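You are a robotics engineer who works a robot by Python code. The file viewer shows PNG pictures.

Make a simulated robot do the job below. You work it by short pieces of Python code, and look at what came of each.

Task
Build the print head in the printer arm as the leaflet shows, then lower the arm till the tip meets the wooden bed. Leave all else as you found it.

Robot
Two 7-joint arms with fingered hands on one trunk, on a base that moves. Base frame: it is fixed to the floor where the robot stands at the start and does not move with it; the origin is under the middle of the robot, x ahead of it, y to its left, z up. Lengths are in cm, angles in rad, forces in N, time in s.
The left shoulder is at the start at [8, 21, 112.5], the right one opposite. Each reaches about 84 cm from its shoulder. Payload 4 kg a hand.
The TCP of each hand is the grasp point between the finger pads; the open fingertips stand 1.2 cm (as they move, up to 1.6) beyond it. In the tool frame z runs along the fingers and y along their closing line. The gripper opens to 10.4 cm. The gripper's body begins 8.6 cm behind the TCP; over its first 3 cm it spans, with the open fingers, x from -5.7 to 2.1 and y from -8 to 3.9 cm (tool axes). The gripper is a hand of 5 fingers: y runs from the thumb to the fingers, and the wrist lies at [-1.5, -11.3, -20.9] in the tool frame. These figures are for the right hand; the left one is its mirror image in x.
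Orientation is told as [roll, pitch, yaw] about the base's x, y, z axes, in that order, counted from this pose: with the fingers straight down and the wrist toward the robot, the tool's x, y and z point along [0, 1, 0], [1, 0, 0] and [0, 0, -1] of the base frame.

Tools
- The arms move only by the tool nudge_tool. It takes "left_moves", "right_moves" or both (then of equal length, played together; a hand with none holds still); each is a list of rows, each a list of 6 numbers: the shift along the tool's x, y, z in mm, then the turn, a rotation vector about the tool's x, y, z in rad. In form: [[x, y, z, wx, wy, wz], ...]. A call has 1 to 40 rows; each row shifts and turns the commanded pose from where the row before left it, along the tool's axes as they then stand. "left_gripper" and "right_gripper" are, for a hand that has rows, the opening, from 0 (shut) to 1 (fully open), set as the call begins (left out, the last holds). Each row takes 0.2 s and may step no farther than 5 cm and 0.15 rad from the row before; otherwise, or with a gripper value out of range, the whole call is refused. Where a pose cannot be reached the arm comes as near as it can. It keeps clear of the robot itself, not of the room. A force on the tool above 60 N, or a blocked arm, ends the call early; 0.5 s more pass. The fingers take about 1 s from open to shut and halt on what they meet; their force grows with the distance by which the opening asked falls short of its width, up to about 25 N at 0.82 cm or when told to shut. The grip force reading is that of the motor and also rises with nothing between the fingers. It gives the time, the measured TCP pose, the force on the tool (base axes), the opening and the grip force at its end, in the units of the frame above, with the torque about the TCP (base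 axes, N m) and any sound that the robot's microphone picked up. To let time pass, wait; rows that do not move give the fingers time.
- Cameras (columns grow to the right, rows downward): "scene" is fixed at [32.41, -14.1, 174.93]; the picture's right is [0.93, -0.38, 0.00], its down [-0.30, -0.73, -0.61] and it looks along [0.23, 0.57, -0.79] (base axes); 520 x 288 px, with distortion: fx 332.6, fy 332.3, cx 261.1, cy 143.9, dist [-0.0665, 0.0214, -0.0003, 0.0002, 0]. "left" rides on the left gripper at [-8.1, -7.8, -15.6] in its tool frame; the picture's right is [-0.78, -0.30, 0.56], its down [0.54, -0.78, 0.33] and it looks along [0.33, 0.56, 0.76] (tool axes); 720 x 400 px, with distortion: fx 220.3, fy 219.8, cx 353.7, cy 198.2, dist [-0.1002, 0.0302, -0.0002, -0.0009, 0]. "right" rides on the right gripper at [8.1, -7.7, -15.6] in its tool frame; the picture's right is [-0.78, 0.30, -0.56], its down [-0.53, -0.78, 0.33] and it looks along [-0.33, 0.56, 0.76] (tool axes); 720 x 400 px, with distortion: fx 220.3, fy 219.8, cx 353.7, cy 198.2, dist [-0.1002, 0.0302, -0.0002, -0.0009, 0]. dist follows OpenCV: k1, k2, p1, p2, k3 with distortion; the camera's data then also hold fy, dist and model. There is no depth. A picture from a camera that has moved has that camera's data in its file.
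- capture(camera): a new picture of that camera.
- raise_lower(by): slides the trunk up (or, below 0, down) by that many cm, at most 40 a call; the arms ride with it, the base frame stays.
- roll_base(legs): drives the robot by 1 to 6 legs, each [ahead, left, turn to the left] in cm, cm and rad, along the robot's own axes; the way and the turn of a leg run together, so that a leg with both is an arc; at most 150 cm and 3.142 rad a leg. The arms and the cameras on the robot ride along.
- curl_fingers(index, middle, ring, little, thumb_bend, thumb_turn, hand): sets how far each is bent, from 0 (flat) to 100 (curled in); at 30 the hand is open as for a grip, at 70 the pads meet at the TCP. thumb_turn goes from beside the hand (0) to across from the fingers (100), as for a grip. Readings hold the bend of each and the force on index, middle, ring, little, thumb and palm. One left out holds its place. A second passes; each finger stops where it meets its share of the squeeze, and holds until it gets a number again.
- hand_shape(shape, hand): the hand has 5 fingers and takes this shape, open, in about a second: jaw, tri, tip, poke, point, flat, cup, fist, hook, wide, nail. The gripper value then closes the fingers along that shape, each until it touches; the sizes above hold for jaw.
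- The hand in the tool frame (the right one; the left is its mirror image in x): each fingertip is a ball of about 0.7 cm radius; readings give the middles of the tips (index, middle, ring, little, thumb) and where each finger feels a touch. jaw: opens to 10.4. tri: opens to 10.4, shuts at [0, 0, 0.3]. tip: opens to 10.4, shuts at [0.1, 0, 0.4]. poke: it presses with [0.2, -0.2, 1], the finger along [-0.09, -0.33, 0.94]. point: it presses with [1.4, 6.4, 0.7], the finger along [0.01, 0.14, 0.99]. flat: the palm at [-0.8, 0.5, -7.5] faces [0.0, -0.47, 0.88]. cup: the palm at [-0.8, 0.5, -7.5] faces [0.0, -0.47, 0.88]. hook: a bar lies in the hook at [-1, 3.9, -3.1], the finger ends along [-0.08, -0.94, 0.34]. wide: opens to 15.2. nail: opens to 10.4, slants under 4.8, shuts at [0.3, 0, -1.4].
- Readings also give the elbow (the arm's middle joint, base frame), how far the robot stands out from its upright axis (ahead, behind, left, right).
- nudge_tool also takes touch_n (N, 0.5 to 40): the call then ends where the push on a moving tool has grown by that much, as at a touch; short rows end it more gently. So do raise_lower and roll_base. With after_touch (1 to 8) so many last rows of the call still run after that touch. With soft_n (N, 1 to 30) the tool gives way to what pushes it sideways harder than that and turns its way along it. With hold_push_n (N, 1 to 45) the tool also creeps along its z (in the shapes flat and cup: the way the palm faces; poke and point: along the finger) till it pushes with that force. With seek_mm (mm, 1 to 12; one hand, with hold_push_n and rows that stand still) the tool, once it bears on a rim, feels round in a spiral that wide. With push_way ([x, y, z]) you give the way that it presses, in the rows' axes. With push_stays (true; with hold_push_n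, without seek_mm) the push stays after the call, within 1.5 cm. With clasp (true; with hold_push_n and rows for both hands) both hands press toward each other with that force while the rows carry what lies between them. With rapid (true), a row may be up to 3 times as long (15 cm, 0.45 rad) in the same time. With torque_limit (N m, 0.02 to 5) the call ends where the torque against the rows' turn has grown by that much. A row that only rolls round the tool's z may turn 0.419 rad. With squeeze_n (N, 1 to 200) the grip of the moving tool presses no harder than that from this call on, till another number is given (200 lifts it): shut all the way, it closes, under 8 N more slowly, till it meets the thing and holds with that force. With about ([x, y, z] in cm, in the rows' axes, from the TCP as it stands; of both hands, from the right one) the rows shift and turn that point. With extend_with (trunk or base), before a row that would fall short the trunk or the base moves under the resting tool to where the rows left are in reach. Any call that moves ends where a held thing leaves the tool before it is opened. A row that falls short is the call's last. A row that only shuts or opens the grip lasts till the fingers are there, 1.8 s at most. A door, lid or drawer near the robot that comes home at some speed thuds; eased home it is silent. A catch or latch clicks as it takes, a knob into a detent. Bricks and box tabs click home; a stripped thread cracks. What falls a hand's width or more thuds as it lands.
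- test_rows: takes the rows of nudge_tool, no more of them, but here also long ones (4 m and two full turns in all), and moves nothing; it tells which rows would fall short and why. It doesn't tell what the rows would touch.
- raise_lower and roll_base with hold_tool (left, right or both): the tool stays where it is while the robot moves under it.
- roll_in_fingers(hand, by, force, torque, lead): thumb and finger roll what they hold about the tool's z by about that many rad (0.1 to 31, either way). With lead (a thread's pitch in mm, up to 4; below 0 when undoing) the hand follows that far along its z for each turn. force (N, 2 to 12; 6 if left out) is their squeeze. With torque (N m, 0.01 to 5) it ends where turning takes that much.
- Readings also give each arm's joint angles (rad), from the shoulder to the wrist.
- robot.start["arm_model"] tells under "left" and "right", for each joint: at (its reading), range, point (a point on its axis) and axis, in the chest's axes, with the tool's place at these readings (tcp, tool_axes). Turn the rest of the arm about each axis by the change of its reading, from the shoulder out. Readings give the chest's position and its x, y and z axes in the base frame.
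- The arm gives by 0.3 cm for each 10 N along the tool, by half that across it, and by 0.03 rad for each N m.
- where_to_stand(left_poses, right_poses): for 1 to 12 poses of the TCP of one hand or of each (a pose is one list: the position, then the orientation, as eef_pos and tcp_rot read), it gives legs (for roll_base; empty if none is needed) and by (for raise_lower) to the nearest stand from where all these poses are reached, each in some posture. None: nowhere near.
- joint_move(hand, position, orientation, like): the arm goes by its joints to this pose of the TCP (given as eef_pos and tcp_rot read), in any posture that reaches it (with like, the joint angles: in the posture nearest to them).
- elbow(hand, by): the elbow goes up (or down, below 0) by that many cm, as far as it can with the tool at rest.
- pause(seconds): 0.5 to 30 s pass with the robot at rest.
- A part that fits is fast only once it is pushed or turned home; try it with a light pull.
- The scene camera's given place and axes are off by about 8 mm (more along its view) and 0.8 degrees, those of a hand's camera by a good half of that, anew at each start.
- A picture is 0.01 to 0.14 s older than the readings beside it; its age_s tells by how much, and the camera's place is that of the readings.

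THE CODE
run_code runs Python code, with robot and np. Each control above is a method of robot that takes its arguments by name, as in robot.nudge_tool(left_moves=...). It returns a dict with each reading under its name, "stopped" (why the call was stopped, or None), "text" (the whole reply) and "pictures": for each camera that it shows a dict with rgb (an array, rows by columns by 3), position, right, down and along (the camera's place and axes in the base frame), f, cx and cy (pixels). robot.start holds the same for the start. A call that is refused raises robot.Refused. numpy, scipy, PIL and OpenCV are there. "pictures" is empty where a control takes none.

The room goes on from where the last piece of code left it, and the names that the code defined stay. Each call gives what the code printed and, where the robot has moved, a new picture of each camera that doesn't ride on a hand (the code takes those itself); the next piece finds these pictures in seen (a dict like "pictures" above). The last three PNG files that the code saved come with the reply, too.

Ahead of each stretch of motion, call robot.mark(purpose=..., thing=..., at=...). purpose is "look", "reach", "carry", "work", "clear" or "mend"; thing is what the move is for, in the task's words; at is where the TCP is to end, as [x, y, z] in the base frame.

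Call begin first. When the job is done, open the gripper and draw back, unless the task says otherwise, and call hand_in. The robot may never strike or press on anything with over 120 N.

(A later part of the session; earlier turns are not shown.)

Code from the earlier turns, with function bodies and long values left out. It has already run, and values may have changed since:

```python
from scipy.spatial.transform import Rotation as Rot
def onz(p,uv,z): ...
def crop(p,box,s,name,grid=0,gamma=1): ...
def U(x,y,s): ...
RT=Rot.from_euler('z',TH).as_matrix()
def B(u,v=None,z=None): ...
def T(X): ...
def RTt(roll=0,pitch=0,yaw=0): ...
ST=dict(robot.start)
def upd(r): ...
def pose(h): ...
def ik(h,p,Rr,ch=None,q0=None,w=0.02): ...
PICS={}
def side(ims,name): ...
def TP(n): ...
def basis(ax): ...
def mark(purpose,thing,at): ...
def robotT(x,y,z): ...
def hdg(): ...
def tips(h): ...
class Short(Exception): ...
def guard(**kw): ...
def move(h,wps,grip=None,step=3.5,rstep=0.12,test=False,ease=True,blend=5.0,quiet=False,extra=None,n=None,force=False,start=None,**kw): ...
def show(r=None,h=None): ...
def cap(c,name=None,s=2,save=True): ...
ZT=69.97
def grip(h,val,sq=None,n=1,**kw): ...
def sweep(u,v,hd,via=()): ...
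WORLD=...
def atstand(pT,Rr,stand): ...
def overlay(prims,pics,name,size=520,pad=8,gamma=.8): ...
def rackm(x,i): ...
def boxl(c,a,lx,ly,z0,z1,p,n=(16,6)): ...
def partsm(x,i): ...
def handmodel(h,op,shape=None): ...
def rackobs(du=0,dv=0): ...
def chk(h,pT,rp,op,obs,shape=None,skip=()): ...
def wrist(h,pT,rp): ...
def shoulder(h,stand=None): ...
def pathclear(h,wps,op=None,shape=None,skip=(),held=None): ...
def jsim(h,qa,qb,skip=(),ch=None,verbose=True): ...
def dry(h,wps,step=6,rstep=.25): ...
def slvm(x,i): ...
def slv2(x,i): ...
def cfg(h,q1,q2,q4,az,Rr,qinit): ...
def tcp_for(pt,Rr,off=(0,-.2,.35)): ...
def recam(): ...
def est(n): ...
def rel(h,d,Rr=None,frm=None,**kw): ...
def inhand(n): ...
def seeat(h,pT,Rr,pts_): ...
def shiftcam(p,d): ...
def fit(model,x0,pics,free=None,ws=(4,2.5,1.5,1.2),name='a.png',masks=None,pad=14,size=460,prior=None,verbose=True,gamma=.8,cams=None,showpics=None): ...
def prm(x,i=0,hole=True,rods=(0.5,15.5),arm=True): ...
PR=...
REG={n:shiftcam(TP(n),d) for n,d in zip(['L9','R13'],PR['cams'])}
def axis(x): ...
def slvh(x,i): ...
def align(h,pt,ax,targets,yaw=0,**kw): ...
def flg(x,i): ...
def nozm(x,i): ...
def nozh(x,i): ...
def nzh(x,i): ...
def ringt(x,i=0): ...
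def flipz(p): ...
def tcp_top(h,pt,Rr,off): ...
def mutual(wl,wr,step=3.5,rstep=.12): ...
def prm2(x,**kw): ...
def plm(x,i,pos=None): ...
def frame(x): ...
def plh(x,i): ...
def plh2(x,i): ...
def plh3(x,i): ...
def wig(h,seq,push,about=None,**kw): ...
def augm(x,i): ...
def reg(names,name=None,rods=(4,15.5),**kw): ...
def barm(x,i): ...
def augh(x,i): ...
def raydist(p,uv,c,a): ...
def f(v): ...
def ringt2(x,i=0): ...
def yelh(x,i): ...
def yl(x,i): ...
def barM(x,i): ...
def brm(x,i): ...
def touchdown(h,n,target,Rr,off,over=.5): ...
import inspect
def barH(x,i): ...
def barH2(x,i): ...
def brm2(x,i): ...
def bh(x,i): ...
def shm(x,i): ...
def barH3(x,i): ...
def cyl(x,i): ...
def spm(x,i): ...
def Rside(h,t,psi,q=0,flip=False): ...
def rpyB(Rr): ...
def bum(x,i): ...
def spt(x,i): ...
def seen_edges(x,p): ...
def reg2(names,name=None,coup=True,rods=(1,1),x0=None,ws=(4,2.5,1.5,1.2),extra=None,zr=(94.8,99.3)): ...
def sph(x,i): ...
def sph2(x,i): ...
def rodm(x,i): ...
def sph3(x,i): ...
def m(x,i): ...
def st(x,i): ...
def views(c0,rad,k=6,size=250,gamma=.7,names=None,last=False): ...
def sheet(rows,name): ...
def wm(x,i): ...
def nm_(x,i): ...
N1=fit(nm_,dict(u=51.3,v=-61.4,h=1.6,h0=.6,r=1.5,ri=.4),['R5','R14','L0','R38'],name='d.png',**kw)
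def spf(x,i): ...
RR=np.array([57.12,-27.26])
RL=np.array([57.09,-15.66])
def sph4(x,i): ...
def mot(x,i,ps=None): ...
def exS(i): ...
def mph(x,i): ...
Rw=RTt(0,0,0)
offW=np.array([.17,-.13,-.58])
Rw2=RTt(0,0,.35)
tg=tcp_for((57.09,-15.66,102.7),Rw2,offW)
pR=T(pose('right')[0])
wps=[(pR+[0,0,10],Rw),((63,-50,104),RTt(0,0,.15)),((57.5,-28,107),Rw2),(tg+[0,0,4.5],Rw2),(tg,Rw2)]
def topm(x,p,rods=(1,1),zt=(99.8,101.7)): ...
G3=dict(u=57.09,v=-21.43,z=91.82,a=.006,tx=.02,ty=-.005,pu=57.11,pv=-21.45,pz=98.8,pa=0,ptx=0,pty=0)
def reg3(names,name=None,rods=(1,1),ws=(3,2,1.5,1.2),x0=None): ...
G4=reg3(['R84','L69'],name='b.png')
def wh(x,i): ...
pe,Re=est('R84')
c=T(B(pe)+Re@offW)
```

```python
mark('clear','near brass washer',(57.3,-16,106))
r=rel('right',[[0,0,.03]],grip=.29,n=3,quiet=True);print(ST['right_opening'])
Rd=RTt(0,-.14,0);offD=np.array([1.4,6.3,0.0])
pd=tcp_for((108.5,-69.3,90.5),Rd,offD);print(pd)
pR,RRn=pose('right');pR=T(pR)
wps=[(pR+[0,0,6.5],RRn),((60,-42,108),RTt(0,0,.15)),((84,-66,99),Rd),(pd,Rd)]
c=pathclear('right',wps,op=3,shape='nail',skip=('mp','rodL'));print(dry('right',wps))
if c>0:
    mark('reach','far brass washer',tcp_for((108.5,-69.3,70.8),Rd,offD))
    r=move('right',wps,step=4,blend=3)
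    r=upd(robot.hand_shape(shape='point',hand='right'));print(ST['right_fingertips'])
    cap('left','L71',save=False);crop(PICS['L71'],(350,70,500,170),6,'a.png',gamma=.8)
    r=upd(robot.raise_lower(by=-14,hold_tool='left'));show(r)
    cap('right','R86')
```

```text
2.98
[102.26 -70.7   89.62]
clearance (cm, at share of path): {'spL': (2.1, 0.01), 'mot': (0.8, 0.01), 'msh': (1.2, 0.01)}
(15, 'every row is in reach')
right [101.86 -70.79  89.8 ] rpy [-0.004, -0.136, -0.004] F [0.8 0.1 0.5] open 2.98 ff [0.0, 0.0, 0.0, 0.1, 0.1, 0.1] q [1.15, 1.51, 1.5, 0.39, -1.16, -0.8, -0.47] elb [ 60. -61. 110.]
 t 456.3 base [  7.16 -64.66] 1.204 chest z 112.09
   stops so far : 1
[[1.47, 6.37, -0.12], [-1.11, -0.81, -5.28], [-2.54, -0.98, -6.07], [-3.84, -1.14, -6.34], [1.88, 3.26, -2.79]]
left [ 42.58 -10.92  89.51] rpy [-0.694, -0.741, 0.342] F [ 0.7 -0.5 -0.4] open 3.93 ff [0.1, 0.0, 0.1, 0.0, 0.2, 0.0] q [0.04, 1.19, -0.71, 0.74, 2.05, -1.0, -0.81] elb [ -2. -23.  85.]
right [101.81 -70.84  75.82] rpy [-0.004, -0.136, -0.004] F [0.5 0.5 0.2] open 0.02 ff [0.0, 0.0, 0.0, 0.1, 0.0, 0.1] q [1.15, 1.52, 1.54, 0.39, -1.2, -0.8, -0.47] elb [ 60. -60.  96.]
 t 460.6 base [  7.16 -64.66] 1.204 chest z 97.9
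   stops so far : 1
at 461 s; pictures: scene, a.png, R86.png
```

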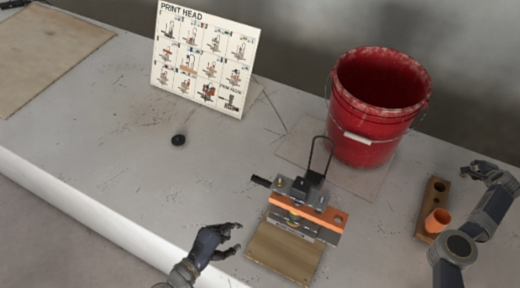

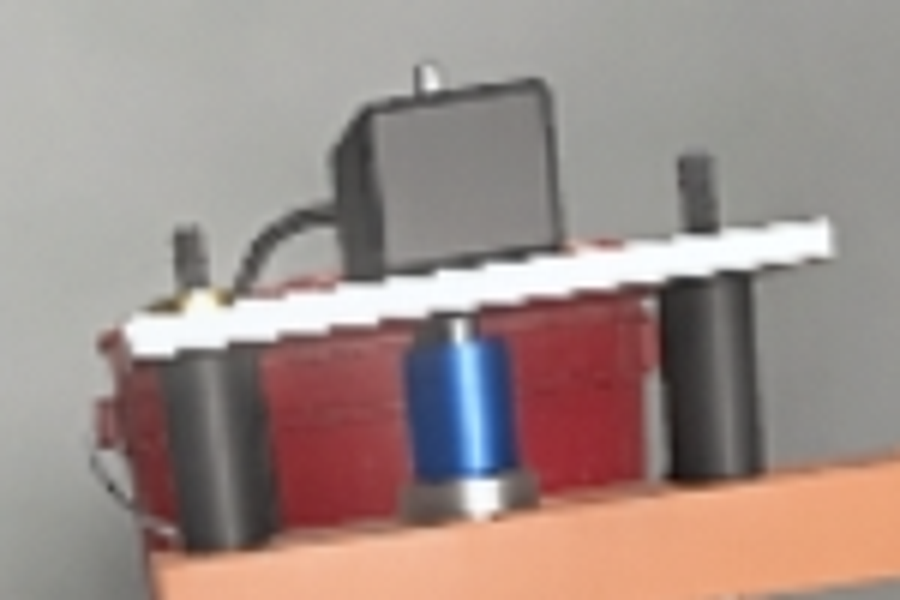

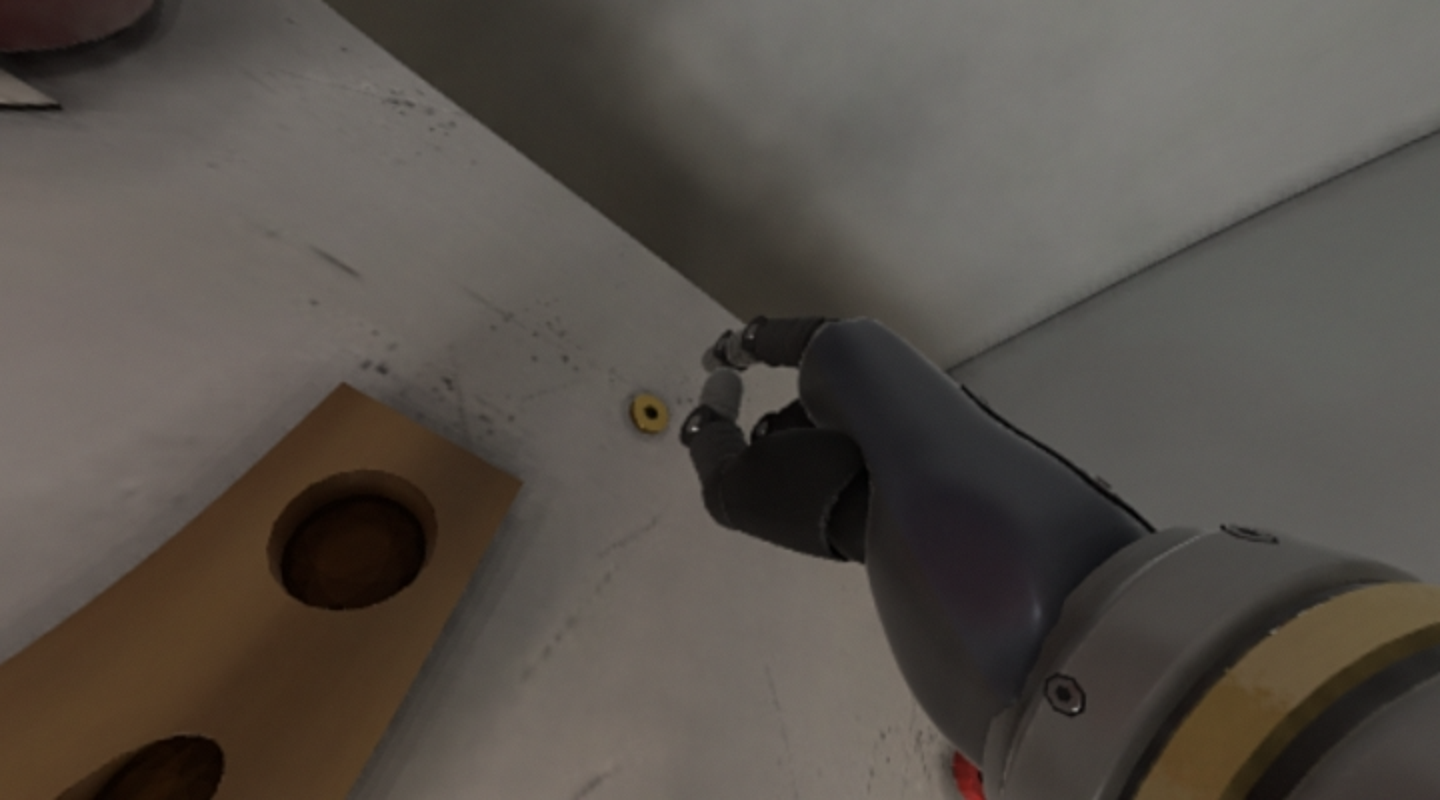

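```python
c=onz(TP('R86'),U(650,412,2),ZT+.3);print(c)
W1=fit(wm,dict(u=c[0],v=c[1],h=.3,r=1.18,ri=.44),['R86'],free=['u','v'],ws=(2,1.5,1.2),name=None)
pe,Re=est('R86');offD=np.array([1.45,6.37,-.1])
d=tcp_for((W1['u'],W1['v'],71.9),Re,offD)-pe;print(d,dry('right',[(T(pose('right')[0])+d-[0,0,1.2],None)]))
r=rel('right',d,step=1.2)
cap('right','R87',save=False)
W1b=fit(wm,W1,['R87'],free=['u','v'],ws=(2.5,1.5,1.2),name='a.png',size=700,pad=25,gamma=.6)
pe,Re=est('R87');print('tip',T(B(pe)+Re@np.array(ST['right_fingertips'][0])))
```

```text
[108.33 -69.33  70.27]
u 108.25±0.02, v -69.35±0.02 | med 0.25 px
[ 0.07  0.04 -4.91] (2, 'every row is in reach')
right [102.07 -70.78  70.91] rpy [-0.003, -0.137, -0.002] F [-0.3 -0.7 -0.9] open 0.02 ff [0.0, 0.0, 0.0, 0.1, 0.0, 0.0] q [1.18, 1.43, 1.53, 0.32, -1.17, -0.71, -0.45] elb [ 60. -62.  94.]
 t 462.2 base [  7.16 -64.66] 1.204 chest z 97.89
   stops so far : 1
u 108.43±0.02, v -69.40±0.02 | med 0.24 px
tip [108.33 -69.45  71.81]
at 462 s; pictures: scene, a.png
```

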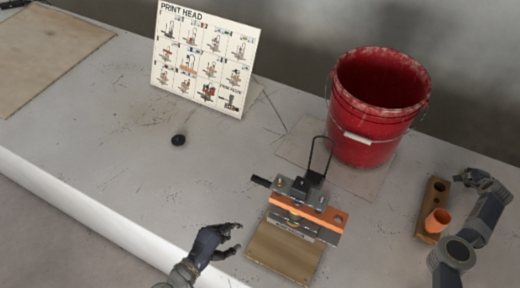

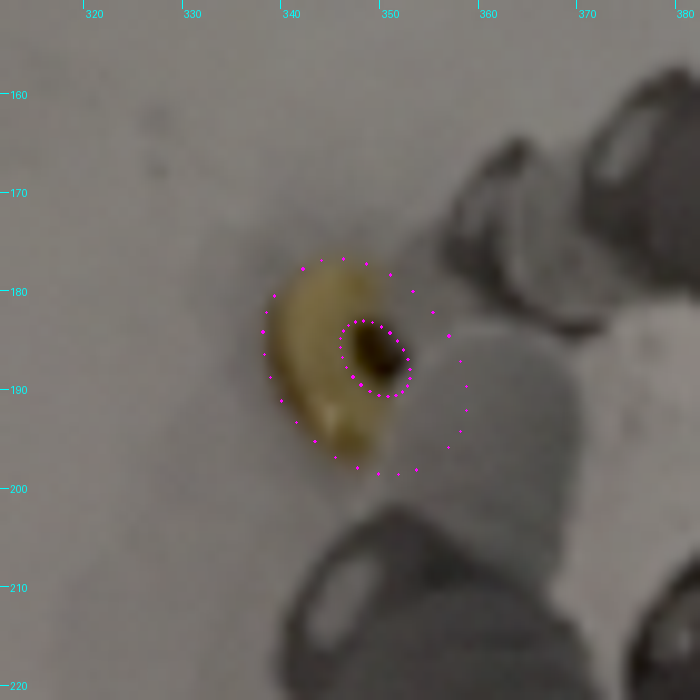

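```python
r=rel('right',[[.1,.05,-.5],[.1,.05,-1.5]],step=.25,ease=False,touch_n=2);print(tips('right')[0])
if r['stopped']:
    mark('work','far brass washer',(90.7,-77.4,69.9))
    pR,RRn=pose('right');pathclear('right',[(T(pR)+[-11.4,-6.6,0],None)],op=1,shape='tip',skip=('table',))
    r=rel('right',[-11.4,-6.6,0],step=1.3,hold_push_n=2,push_way=[float(a) for a in RRn.T@[0,0,-1]]);print(tips('right')[0])
    cap('right','R88',save=False);crop(PICS['R88'],(250,120,450,280),5,'a.png',gamma=.6,grid=20)
```

```text
STOPPED: stopped in row 6 (right hand): the force on the tool changed by as much as was asked; the commanded pose now lies on the row's line, as far along as the tool got
right [102.1  -70.74  70.07] rpy [-0.002, -0.136, -0.004] F [ 0.8 -0.6  0.5] open 9.59 ff [1.1, 0.0, 0.0, 0.0, 0.0, 0.0] q [1.2, 1.42, 1.52, 0.28, -1.17, -0.69, -0.43] elb [ 60. -62.  93.]
 t 463.9 base [  7.16 -64.66] 1.204 chest z 97.89
   right_touch : [[1.47, 6.22, 0.36], None, None, None, None]
   stops so far : 1
   stopped in row 6 (right hand) : the force on the tool changed by as much as was asked; the commanded pose now lies on the row's line, as far along as the tool got
[108.34 -69.42  70.95]
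clearance (cm, at share of path): {}
right [ 90.84 -77.46  70.12] rpy [-0.001, -0.144, -0.002] F [-0.   0.6  2.7] open 9.59 ff [3.1, 0.0, 0.0, 0.1, 0.0, 0.0] q [0.96, 1.41, 1.66, 1.09, -0.76, -0.97, -1.13] elb [ 58. -55.  93.]
 t 466.7 base [  7.16 -64.66] 1.204 chest z 97.9
   right_touch : [[1.51, 6.36, 0.51], None, None, None, None]
   stops so far : 1
[ 97.06 -76.02  71.04]
at 467 s; pictures: scene, a.png
```

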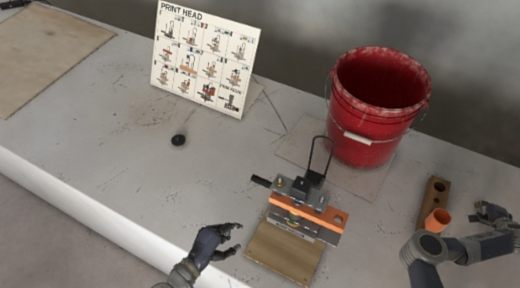

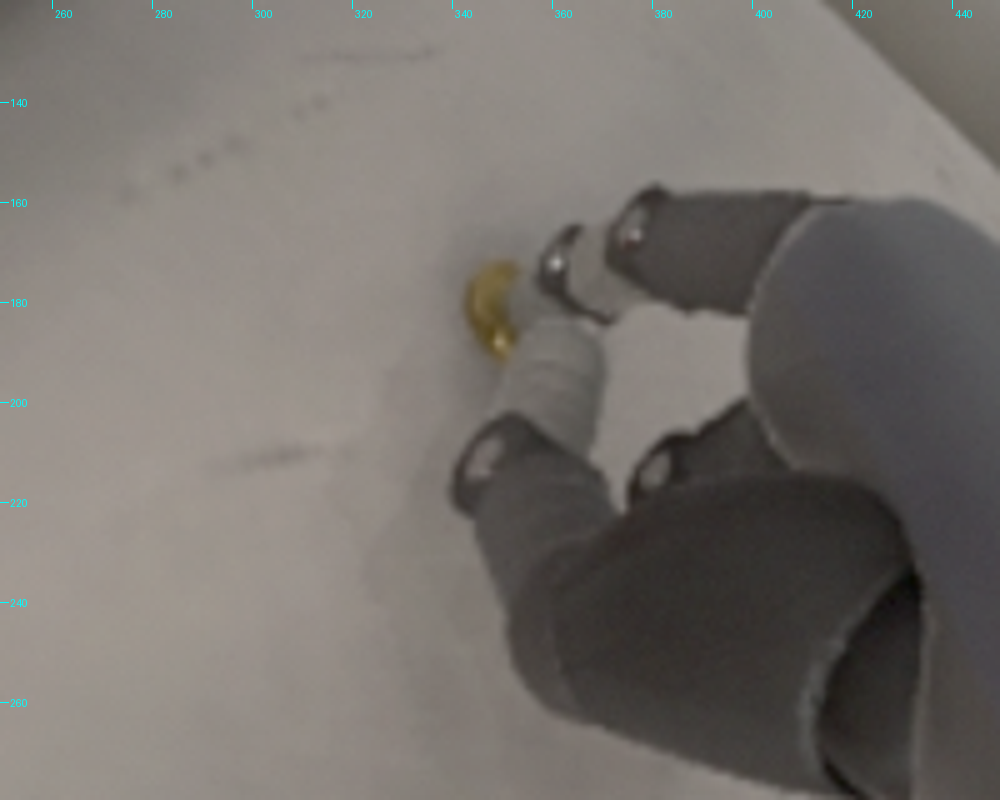

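```python
mark('reach','far brass washer',(97.2,-76.2,69.4))
pR=T(pose('right')[0])
r=move('right',[(pR+[0,0,2.2],None),((97.2,-76.2,73.4),Rw)],step=2,blend=2)
r=upd(robot.hand_shape(shape='nail',hand='right'))
cap('right','R89',save=False)
W1=fit(wm,dict(u=97.1,v=-76,h=.33,r=1.18,ri=.44),['R89'],free=['u','v'],ws=(6,4,2,1.5,1.2),name='b.png',size=400,pad=15)
pe,Re=est('R89');d=tcp_for((W1['u'],W1['v'],72.0),Re,[.24,-.12,-1.42])-pe;print(d)
if np.linalg.norm(d[:2])<.8:
    r=rel('right',d,grip=.33,step=1.0)
    cap('right','R90',save=False)
    W1b=fit(wm,W1,['R90'],free=['u','v'],ws=(3,1.5,1.2),name='a.png',size=600,pad=25,gamma=.7)
    pe,Re=est('R90');ft=np.array(ST['right_fingertips']);wt=Re.T@(B(W1b['u'],W1b['v'],70.1)-B(pe));print(ft[[0,4]],'washer in tool',wt)
```

```text
right [ 97.09 -76.2   73.  ] rpy [0.001, 0.005, -0.001] F [ 0.7  0.1 -0.9] open 0.0 ff [0.1, 0.0, 0.0, 0.0, 0.0, 0.0] q [1.2, 1.48, 1.47, 0.49, -1.1, -0.98, -0.59] elb [ 60. -62.  95.]
 t 468.6 base [  7.16 -64.66] 1.204 chest z 97.89
   stops so far : 1
u 96.81±0.01, v -75.91±0.01 | med 0.33 px
[-0.13 -0.07 -2.51]
right [ 96.87 -76.04  70.74] rpy [0.0, 0.003, 0.002] F [ 0.9 -0.1 -0.1] open 3.75 ff [0.1, 0.0, 0.0, 0.0, 0.0, 0.1] q [1.2, 1.44, 1.48, 0.48, -1.07, -0.94, -0.61] elb [ 60. -62.  94.]
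 t 472.9 base [  7.16 -64.66] 1.204 chest z 97.89
   stops so far : 1
u 96.75±0.01, v -75.95±0.01 | med 0.28 px
[[ 0.18  2.36 -1.41]
 [ 0.15 -2.71 -1.52]] washer in tool [ 0.11 -0.13  0.59]
at 473 s; pictures: scene, b.png, a.png
```

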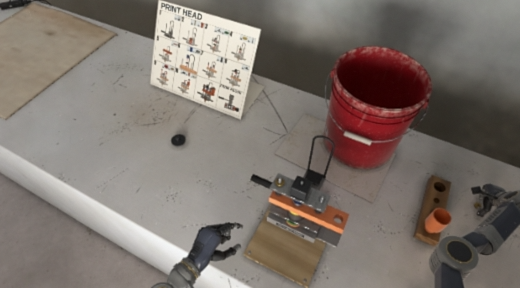

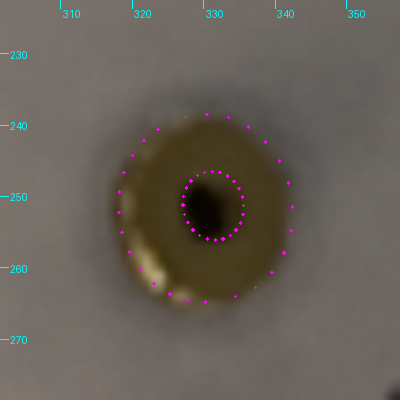

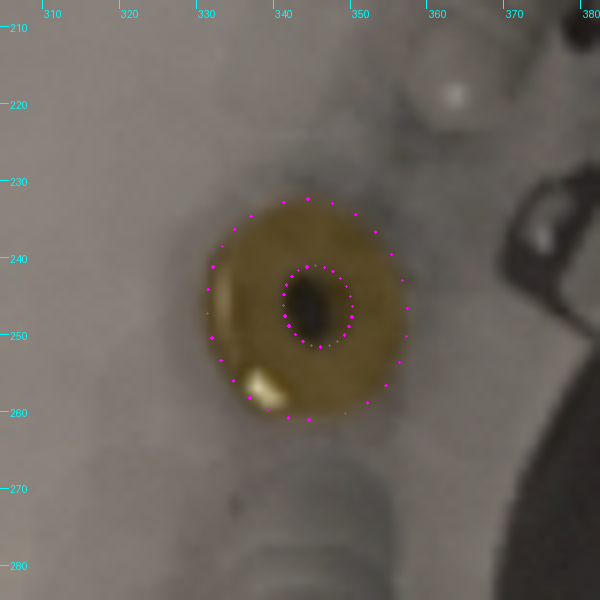

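```python
r=rel('right',[[0,0,-.7],[0,0,-1.9]],step=.25,ease=False,touch_n=2.5);print(tips('right')[[0,4]])
if r['stopped']:
    r=grip('right',0,sq=5,hold_push_n=3)
    cap('right','R91',save=False)
    if 1.4<ST['right_opening']<2.6:
        mark('carry','far brass washer',(57.1,-27.4,99.6))
        r=rel('right',[0,0,2.4],step=.8,ease=False)
    cap('right','R92',save=False)
    side([crop(PICS[n],(315,195,395,275),9,'/tmp/x.jpg',gamma=.7,grid=20) for n in('R91','R92')],'a.png')
```

```text
STOPPED: stopped in row 8 (right hand): the force on the tool changed by as much as was asked; the commanded pose now lies on the row's line, as far along as the tool got
right [ 97.09 -76.14  69.42] rpy [0.0, 0.003, 0.002] F [-0.6 -0.1  2.6] open 3.35 ff [2.6, 0.1, 0.1, 0.1, 0.1, 0.0] q [1.22, 1.42, 1.51, 0.45, -1.1, -0.9, -0.6] elb [ 59. -63.  94.]
 t 475.0 base [  7.16 -64.66] 1.204 chest z 97.94
   right_touch : [[0.57, 2.02, -0.66], None, None, None, None]
   stops so far : 1
   stopped in row 8 (right hand) : the force on the tool changed by as much as was asked; the commanded pose now lies on the row's line, as far along as the tool got
[[ 99.46 -75.95  70.81]
 [ 94.68 -76.05  70.94]]
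right [ 96.89 -76.33  69.35] rpy [0.0, 0.003, 0.002] F [-1.1 -0.6  3.1] open 1.69 ff [5.8, 0.0, 0.2, 0.0, 6.6, 0.1] q [1.22, 1.42, 1.51, 0.45, -1.1, -0.9, -0.61] elb [ 59. -62.  93.]
 t 476.5 base [  7.16 -64.66] 1.204 chest z 97.95
   right_touch : [[0.09, 1.01, -0.98], None, None, None, [0.07, -1.19, -0.97]]
   stops so far : 1
   tips [[0.29, 1.52, -1.44], [-0.83, -0.44, -5.19], [-2.48, -0.76, -6.0], [-3.65, -0.81, -6.58], [0.31, -1.78, -1.54]]
right [ 96.88 -76.15  71.64] rpy [-0.0, 0.005, 0.002] F [ 0.   0.  -0.1] open 1.57 ff [4.6, 0.1, 0.0, 0.1, 4.6, 0.0] q [1.2, 1.46, 1.49, 0.48, -1.1, -0.95, -0.6] elb [ 60. -62.  95.]
 t 477.8 base [  7.16 -64.66] 1.204 chest z 97.94
   right_touch : [[-0.01, 0.99, -0.85], None, None, None, [0.05, -1.22, -0.71]]
   stops so far : 1
at 478 s; pictures: scene, a.png
```

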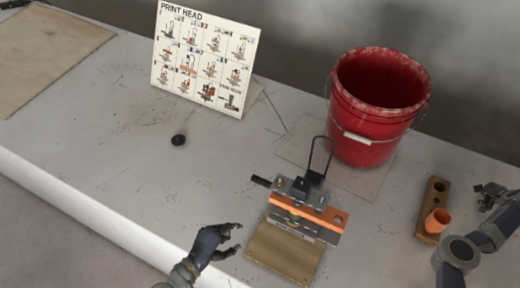

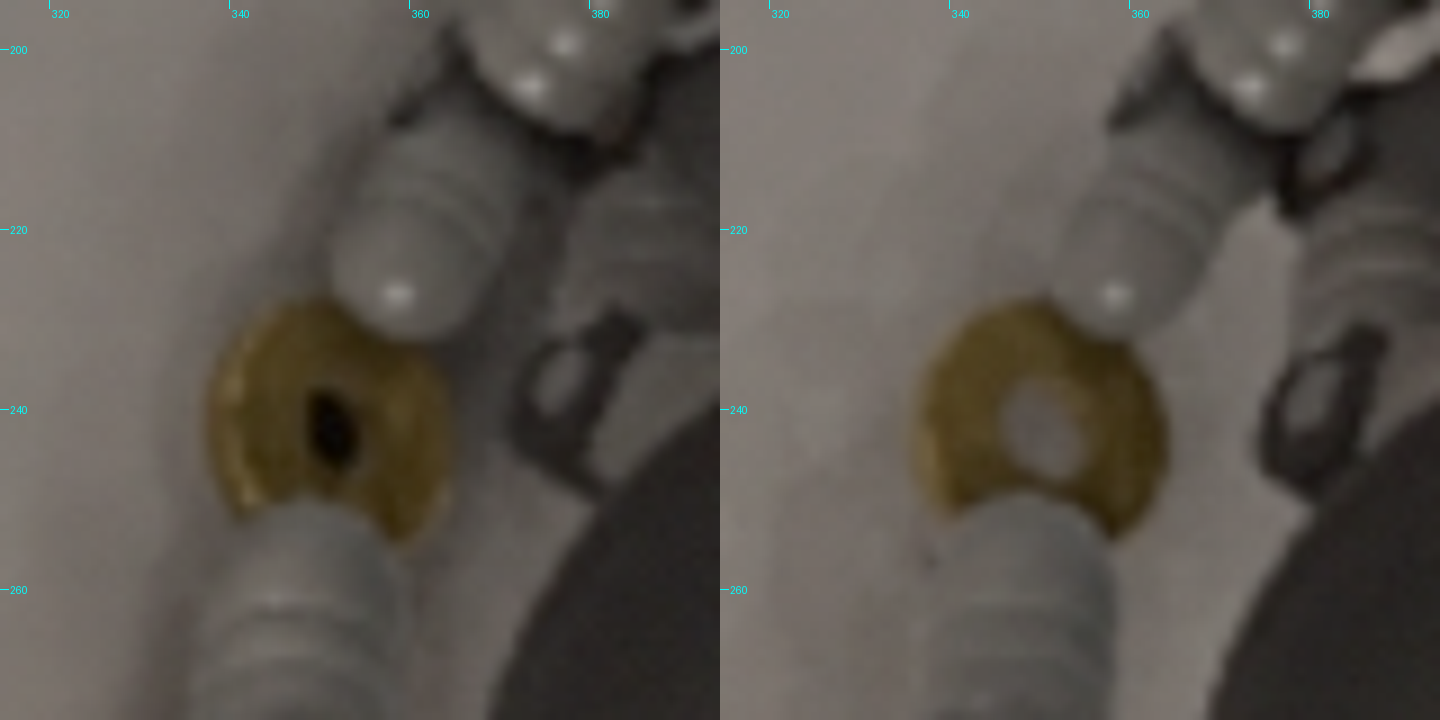

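```python
r=upd(robot.raise_lower(by=14,hold_tool='left'))
assert not r['stopped'] and ST['right_opening']>1.2
Rw3=RTt(0,0,.2)@Rot.from_euler('y',.12).as_matrix();print(Rot.from_matrix(RT.T@Rw3@RTt().T@RT).as_euler('xyz'))
offW=np.array([.22,-.13,-.58]);tg=tcp_for((57.12,-27.25,102.8),Rw3,offW);pR=T(pose('right')[0])
wps=[((75,-55,100),RTt(0,0,.1)),(tg+[1,-5,3],Rw3),(tg,Rw3)]
c=pathclear('right',wps,op=1.8,shape='nail');print(dry('right',wps))
r=move('right',wps,step=3.4,blend=4)
cap('left','L72',save=False);cap('right','R93',save=False)
G4=reg3(['R93','L72'],name='b.png',x0=G4)
pe,Re=est('R93');c=T(B(pe)+Re@offW);print(c)
def wh(x,i):
    z=axis(x);c=np.array([x['u'],x['v'],x['z']]);c1=c+z*x['h']
    if i==0: return [('circ',c1,1.2,'far',z),('circ',c,1.2,'near',z),('circ',c1,x['ri'],'full',z)]
    return [('circ',c,1.2,'far',z)]
WH=fit(wh,dict(u=c[0],v=c[1],z=c[2],tx=0,ty=0.05,h=.32,ri=.45),[REG['R93'],REG['L72']],ws=(2.5,1.5,1.2),prior=dict(tx=.1,ty=.1,h=.03,ri=.03),name='a.png',size=700,pad=16,gamma=.7)
```

```text
[0.12 0.   0.2 ]
clearance (cm, at share of path): {'rodR': (0.4, 1.0), 'mp': (1.5, 1.0)}
(12, 'every row is in reach')
right [ 57.5  -27.34 102.25] rpy [0.115, 0.003, 0.199] F [ 0.6 -0.1  0.1] open 1.7 ff [5.3, 0.1, 0.0, 0.0, 5.3, 0.0] q [-0.65, 1.53, 1.12, 1.7, -1.46, -1.38, 0.02] elb [ 20. -36. 110.]
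 t 485.9 base [  7.16 -64.66] 1.204 chest z 112.07
   right_touch : [[-0.15, 0.94, -0.88], None, None, None, [-0.11, -1.23, -0.8]]
   stops so far : 1
u 57.05±0.02, v -21.38±0.02, z 91.82±0.03, a 0.011±0.002, tx 0.037±0.007, ty -0.001±0.003, pu 57.12±0.02, pv -21.46±0.02, pz 98.86±0.03, pa 0.00±0.00, ptx -0.01±0.01, pty 0.00±0.00 | med 0.21 px
  cam offsets [[-0.12, -0.06, -0.0, -1.35, -0.9, 0.09], [0.12, -0.05, -0.02, 0.29, -1.64, 0.57]]
[ 57.39 -27.17 102.77]
u 57.29±0.03, v -27.13±0.02, z 102.61±0.03, tx 0.031±0.032, ty 0.170±0.027, h 0.32±0.02, ri 0.42±0.01 | med 0.24 px
at 486 s; pictures: scene, b.png, a.png
```

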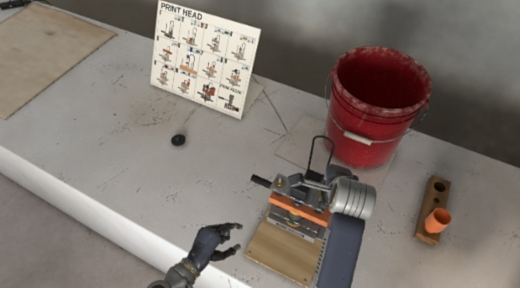

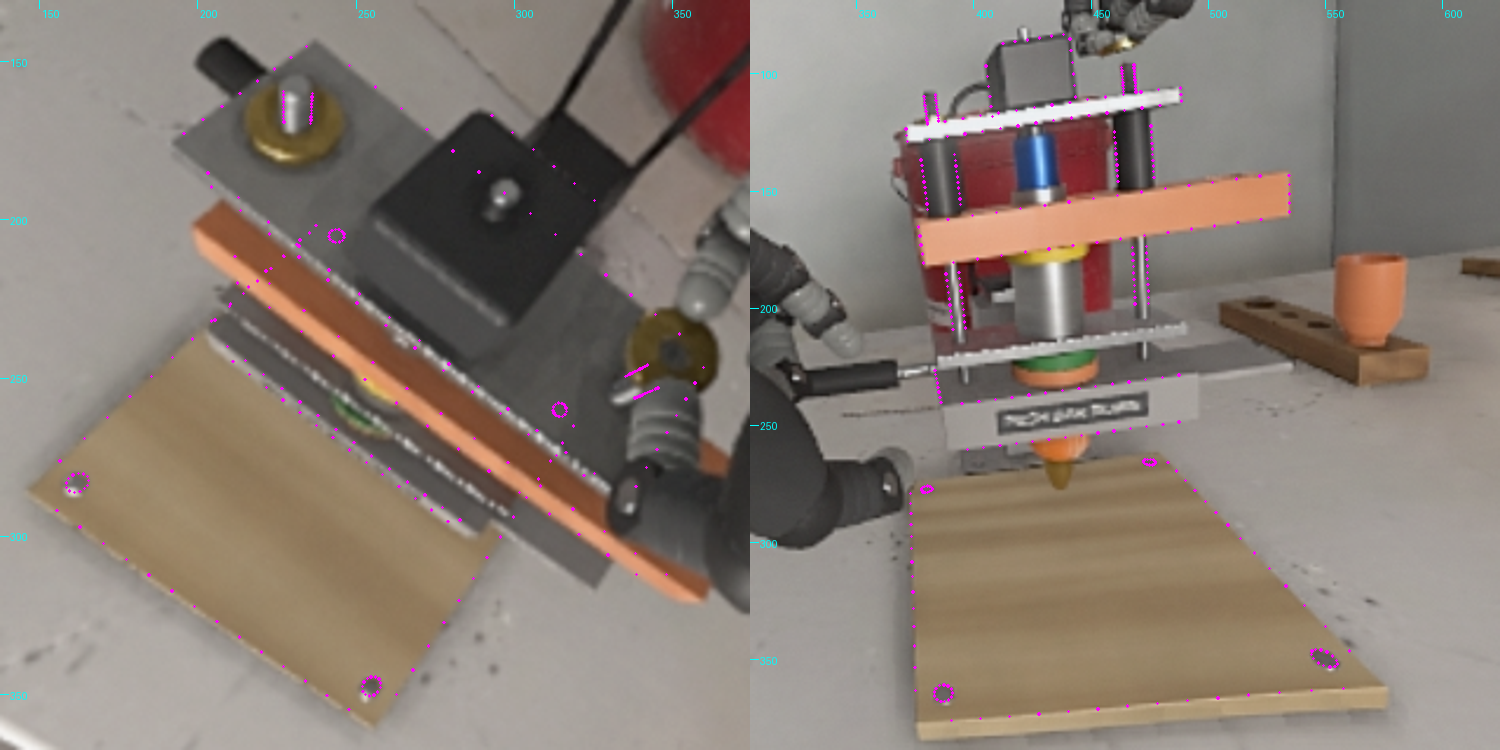

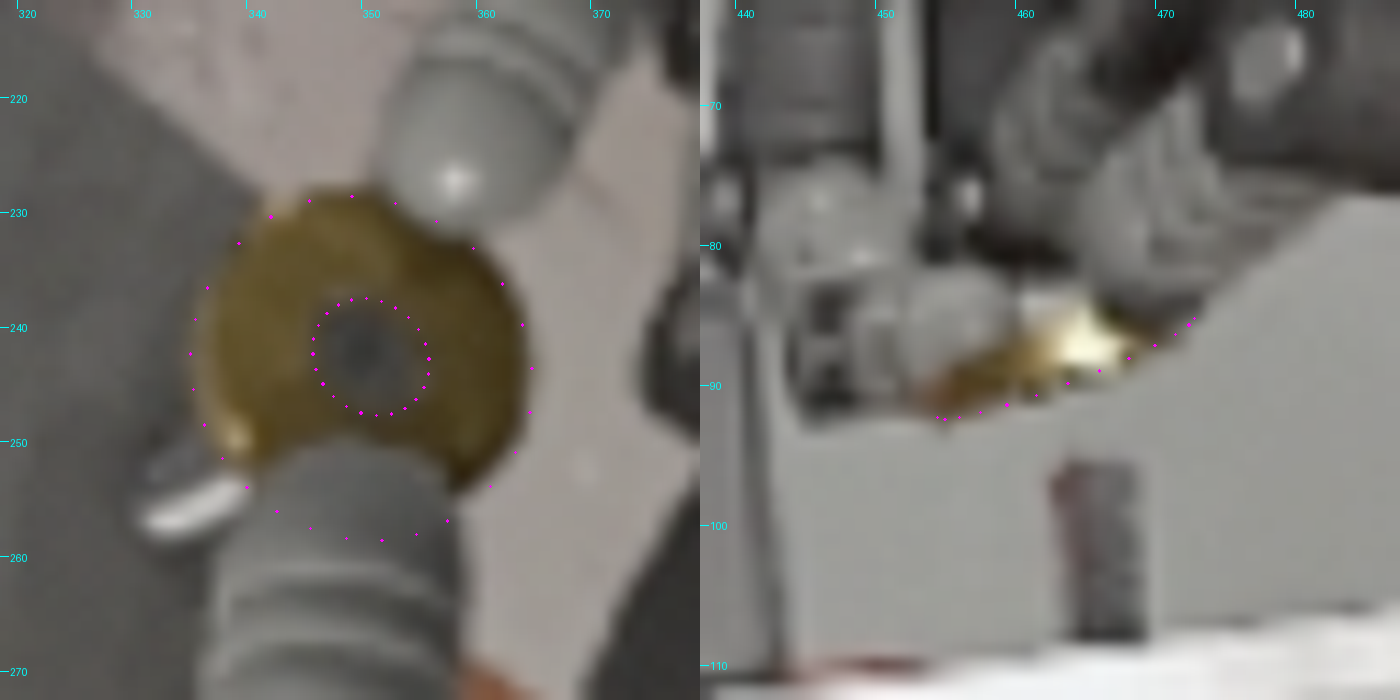

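```python
r=align('right',[57.29,-27.11,102.72],[.02,.12,1],[[57.12,-27.25,102.6],[57.12,-27.25,100.4]],step=.2,touch_n=1.8,ease=False,blend=.1,rstep=.06)
cap('left','L73',save=False);cap('right','R94',save=False)
side([crop(PICS['L73'],(425,55,505,135),9,'/tmp/x.jpg',gamma=.7,grid=20),crop(PICS['R94'],(315,200,395,280),9,'/tmp/x.jpg',gamma=.7,grid=20)],'a.png')
```

```text
right [ 57.12 -27.38  99.81] rpy [0.231, -0.043, 0.195] F [ 0.6 -1.8 -0.7] open 1.71 ff [6.0, 0.1, 0.0, 0.0, 5.4, 0.0] q [-0.71, 1.46, 1.2, 1.83, -1.3, -1.28, -0.01] elb [ 18. -37. 108.]
 t 489.3 base [  7.16 -64.66] 1.204 chest z 112.31
   right_touch : [[-0.13, 0.92, -0.86], None, None, None, [-0.08, -1.2, -0.74]]
   stops so far : 1
at 489 s; pictures: scene, a.png
```

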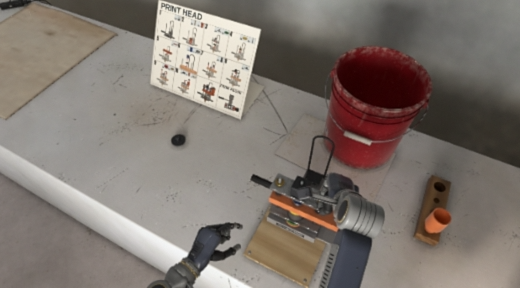

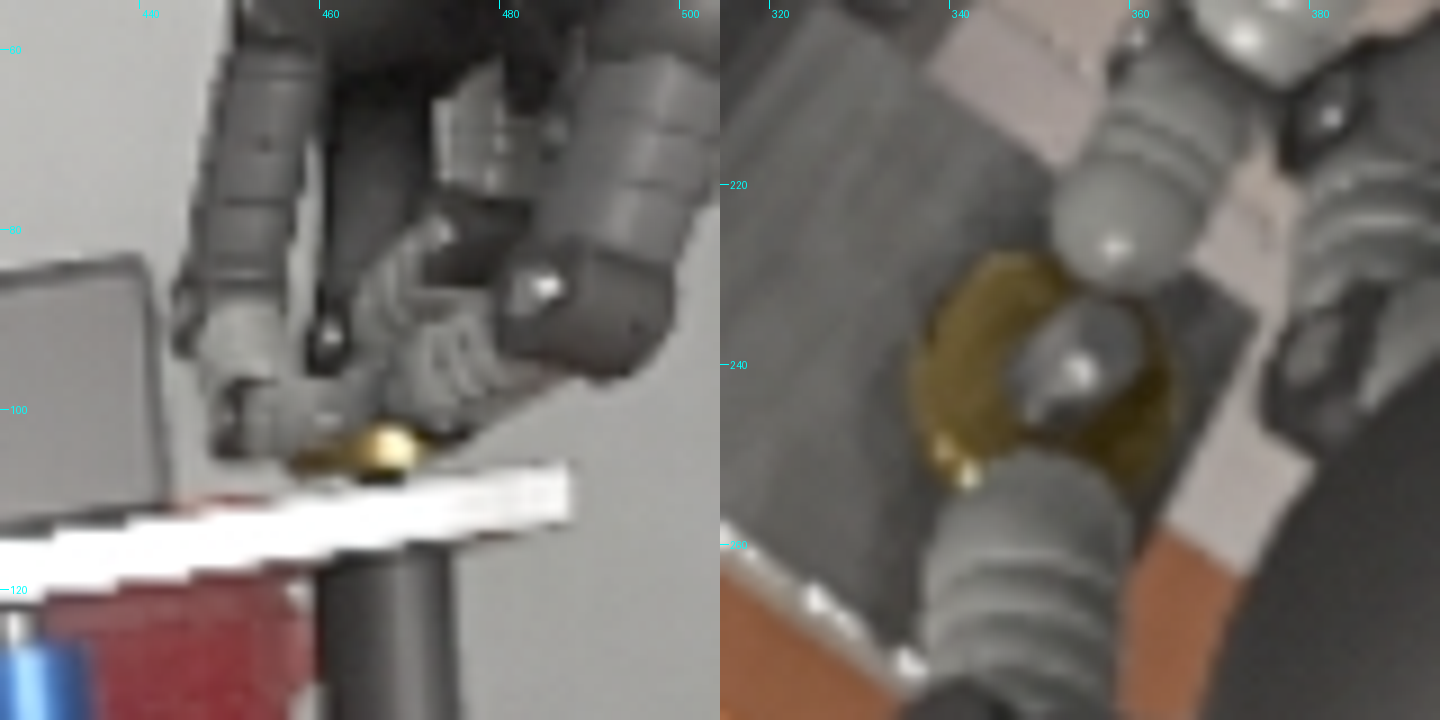

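```python
pR,RRn=pose('right');pR=T(pR)
for yaw in(-.5,0,.3,.6,.9):
    Rn=RTt(0,0,yaw);wps=[(pR+[0,0,5],RRn),((55,-45,100),Rn),((51.05,-61.16,85),Rn),((51.05,-61.16,71.5),Rn)]
    k=ik('right',B(51.05,-61.16,71.5),Rn)
    print(yaw,dry('right',wps),k[0],k[2],chk('right',(57.09,-15.9,101.55),Rn,3.2,WORLD,'tip',skip=('rodL','mp')))
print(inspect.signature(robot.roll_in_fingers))
```

```text
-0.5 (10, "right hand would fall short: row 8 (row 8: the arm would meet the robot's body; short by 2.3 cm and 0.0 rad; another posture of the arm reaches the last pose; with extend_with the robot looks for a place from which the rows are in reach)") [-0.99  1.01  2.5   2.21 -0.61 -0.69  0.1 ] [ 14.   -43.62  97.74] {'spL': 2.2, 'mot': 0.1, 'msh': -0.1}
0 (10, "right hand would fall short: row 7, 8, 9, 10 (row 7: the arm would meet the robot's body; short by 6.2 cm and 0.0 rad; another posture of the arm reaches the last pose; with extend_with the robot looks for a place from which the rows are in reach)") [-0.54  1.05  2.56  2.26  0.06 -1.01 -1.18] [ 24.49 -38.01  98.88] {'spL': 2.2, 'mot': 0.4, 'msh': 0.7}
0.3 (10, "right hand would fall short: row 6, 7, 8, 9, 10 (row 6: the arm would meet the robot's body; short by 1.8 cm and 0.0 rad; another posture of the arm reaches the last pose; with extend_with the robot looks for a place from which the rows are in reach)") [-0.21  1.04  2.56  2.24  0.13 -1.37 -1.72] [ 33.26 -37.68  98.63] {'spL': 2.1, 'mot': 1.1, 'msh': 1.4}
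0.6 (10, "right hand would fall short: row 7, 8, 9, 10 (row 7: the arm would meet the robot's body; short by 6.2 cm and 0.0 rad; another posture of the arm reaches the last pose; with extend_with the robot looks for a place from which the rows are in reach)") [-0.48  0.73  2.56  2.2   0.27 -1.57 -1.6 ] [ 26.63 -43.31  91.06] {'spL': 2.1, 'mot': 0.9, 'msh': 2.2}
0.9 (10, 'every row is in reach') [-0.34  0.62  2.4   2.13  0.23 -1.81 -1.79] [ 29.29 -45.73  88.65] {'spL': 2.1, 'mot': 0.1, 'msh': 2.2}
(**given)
at 489 s; pictures: scene
```

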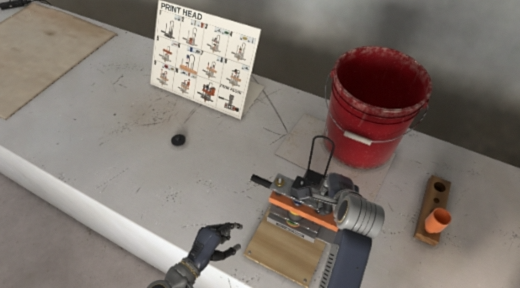

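```python
Rn=RTt(0,0,.95);wps=[(pR+[0,0,5.5],RRn),((55,-47,102),RTt(0,0,.7)),((51.05,-61.16,88),Rn),((51.05,-61.16,76.5),Rn)]
c=pathclear('right',wps,op=3,shape='nail',skip=('mp','rodR'));t=dry('right',wps+[((51.05,-61.16,71.4),Rn)],step=3,rstep=.12);print(t)
if c>0 and 'every row' in t[1]:
    mark('clear','far brass washer',pR+[0,0,5.5])
    r=rel('right',[[0,0,.03]],grip=.29,n=3,quiet=True);print(ST['right_opening'])
    mark('reach','near red thumb nut',(51.05,-61.16,71.5))
    r=move('right',wps,step=3.6,blend=3)
    r=upd(robot.hand_shape(shape='tip',hand='right'))
    cap('left','L74',save=False);crop(PICS['L74'],(350,70,500,170),6,'b.png',gamma=.8)
    cap('right','R95',save=False)
    N1b=fit(nm_,N1,['R95'],free=['u','v','r','ri'],ws=(5,3,1.5,1.2),name='a.png',size=600,pad=15)
```

```text
clearance (cm, at share of path): {'spR': (1.5, 0.02)}
(21, 'every row is in reach')
2.91
right [ 51.24 -61.13  76.36] rpy [0.002, 0.003, 0.946] F [0.5 0.5 0.1] open 2.91 ff [0.1, 0.0, 0.0, 0.0, 0.0, 0.1] q [0.52, 1.42, 2.28, 2.24, -0.7, -1.74, -2.73] elb [ 53. -44. 109.]
 t 495.0 base [  7.16 -64.66] 1.204 chest z 111.99
   stops so far : 1
u 50.89±0.01, v -61.11±0.01, r 1.39±0.01, ri 0.38±0.01 | med 0.15 px
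at 498 s; pictures: scene, b.png, a.png
```

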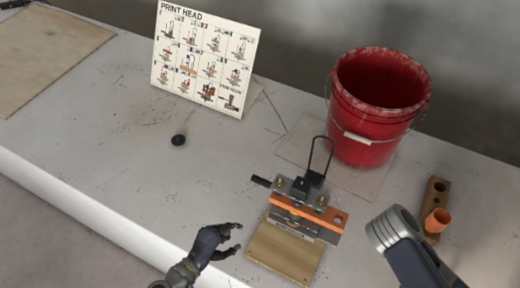

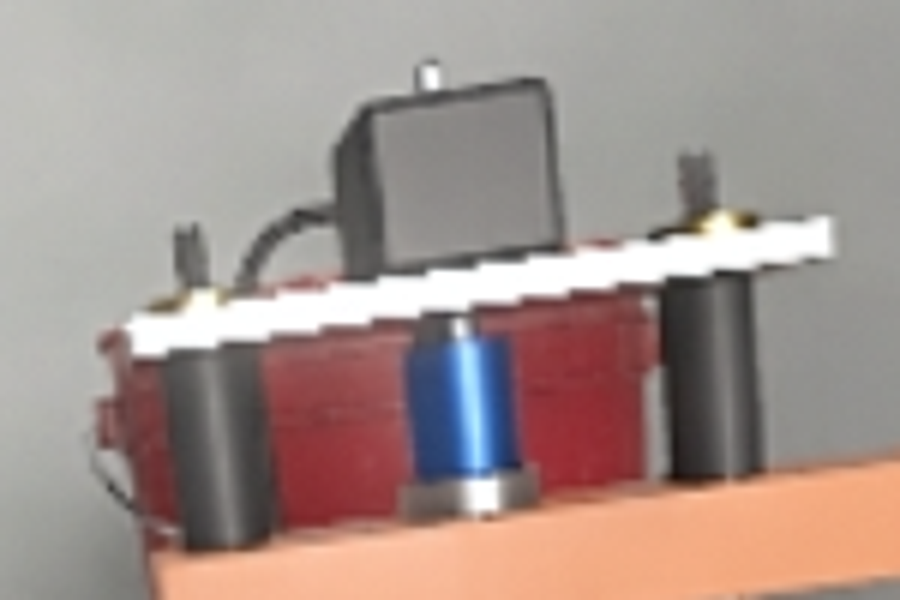

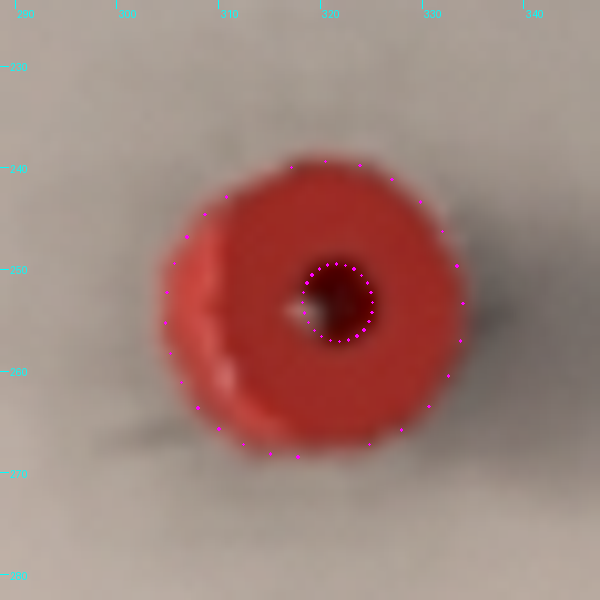

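```python
offR=np.array([.08,-.18,.38]);pe,Re=est('R95')
d=tcp_for((N1b['u'],N1b['v'],71.25),Re,offR)-pe;print(d)
r=rel('right',[d+[0,0,2.2],d],grip=.42,step=1.2,touch_n=3)
cap('right','R96',save=False)
N1c=fit(nm_,N1b,['R96'],free=['u','v'],ws=(3,1.5,1.2),name='a.png',size=700,pad=25,gamma=.8)
pe,Re=est('R96');ft=np.array(ST['right_fingertips']);wt=Re.T@(B(N1c['u'],N1c['v'],71.2)-B(pe));print(ft[[0,4]],'nut in tool',wt)
N1d=fit(nm_,N1c,['R95','R96','R5','R14'],ws=(1.5,1.2),cams=(.08,.002),name=None)
```

```text
[-0.09  0.18 -4.89]
right [ 50.85 -61.05  71.58] rpy [0.002, 0.003, 0.946] F [ 1.  -0.1 -0.7] open 4.37 ff [0.1, 0.0, 0.0, 0.0, 0.0, 0.1] q [0.45, 1.24, 2.38, 2.13, -0.5, -1.73, -2.68] elb [ 50. -43. 103.]
 t 502.6 base [  7.16 -64.66] 1.204 chest z 111.82
   stops so far : 1
u 51.08±0.01, v -61.19±0.01 | med 0.11 px
[[-0.03  2.94  0.39]
 [-0.02 -2.94  0.23]] nut in tool [-0.15 -0.09  0.33]
u 51.03±0.05, v -61.16±0.04, h 1.68±0.09, h0 0.67±0.10, r 1.38±0.01, ri 0.36±0.01 | med 0.19 px
  cam offsets [[0.08, -0.04, 0.01, -0.46, -1.1, -0.3], [-0.05, 0.03, 0.0, 0.31, 0.43, 0.24], [-0.06, -0.0, -0.01, -0.1, 1.12, 0.04], [0.03, 0.01, -0.0, 0.17, -0.59, 1.04]]
at 503 s; pictures: scene, a.png
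```

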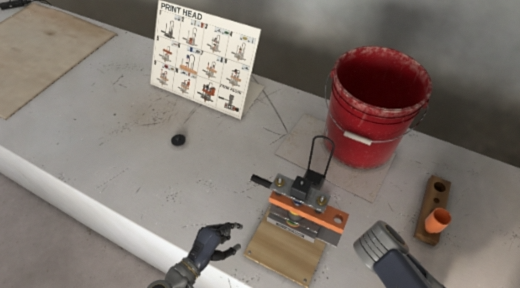

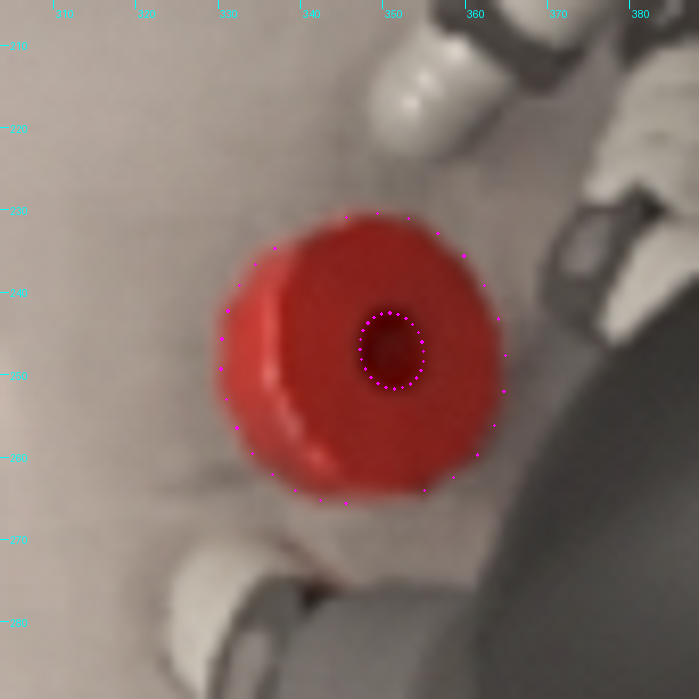

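```python
r=rel('right',T(Re@[-.19,.03,.08]),n=1,quiet=True)
r=grip('right',0,sq=7,n=2)
cap('right','R97',save=False)
assert 2<ST['right_opening']<3
pe,Re=est('R97');x=fit(nm_,N1c,['R97'],free=['u','v'],ws=(3,1.5,1.2),name=None);offU=Re.T@(B(x['u'],x['v'],ZT)-B(pe));print(offU)
WORLD.pop('nut1');mark('carry','near red thumb nut',(57.1,-15.7,103.4))
Rn2=RTt(0,0,.4);tg=tcp_for((57.09,-15.66,102.7),Rn2,offU);pR=T(pose('right')[0])
wps=[(pR+[0,0,14],Rn),((54,-47,104),RTt(0,0,.75)),((57,-28,108.5),Rn2),(tg+[0,0,4],Rn2),(tg,Rn2)]
held=np.array([np.r_[offU-[0,0,.9],1.3,0]])
c=pathclear('right',wps,op=2.7,shape='tip',skip=('table',),held=held);t=dry('right',wps,step=3,rstep=.12);print(t)
if c>.2 and 'every row' in t[1]:
    r=move('right',wps,step=3.2,blend=3)
    cap('left','L75',save=False);cap('right','R98',save=False)
    side([crop(PICS['L75'],(340,50,440,150),7,'/tmp/x.jpg',gamma=.7,grid=20),crop(PICS['R98'],(290,190,390,290),7,'/tmp/x.jpg',gamma=.7,grid=20)],'a.png')
```

```text
right [ 51.12 -61.15  71.37] rpy [0.001, 0.003, 0.946] F [0.3 0.4 0.5] open 2.5 ff [6.0, 0.0, 0.0, 0.0, 5.9, 0.0] q [0.46, 1.24, 2.37, 2.12, -0.5, -1.73, -2.67] elb [ 50. -44. 104.]
 t 504.8 base [  7.16 -64.66] 1.204 chest z 111.82
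   left_mean force : [0.07, 0.14, 0.13]
   right_mean force : [-0.15, -0.08, 0.18]
   right_touch : [[0.05, 1.29, 0.41], None, None, None, [0.0, -1.49, 0.26]]
   stops so far : 1
   tips [[0.07, 1.79, 0.39], [-0.8, -0.21, -5.06], [-2.55, -0.66, -5.95], [-3.59, -0.76, -6.58], [-0.03, -2.05, 0.31]]
u 51.05±0.01, v -61.17±0.01 | med 0.22 px
[ 0.04 -0.08  1.51]
clearance (cm, at share of path): {'msh': (1.8, 0.86), 'rodL': (0.4, 1.0), 'mot': (2.4, 1.0)}
(25, 'every row is in reach')
right [ 57.   -15.34 104.45] rpy [0.001, -0.009, 0.399] F [0.2 0.5 0.4] open 2.45 ff [5.6, 0.1, 0.0, 0.0, 5.6, 0.0] q [-0.52, 1.59, 1.07, 1.17, -1.5, -1.39, 0.18] elb [ 24. -35. 112.]
 t 510.2 base [  7.16 -64.66] 1.204 chest z 112.27
   right_touch : [[0.01, 1.26, 0.44], None, None, None, [-0.03, -1.44, 0.35]]
   stops so far : 1
at 510 s; pictures: scene, a.png
```

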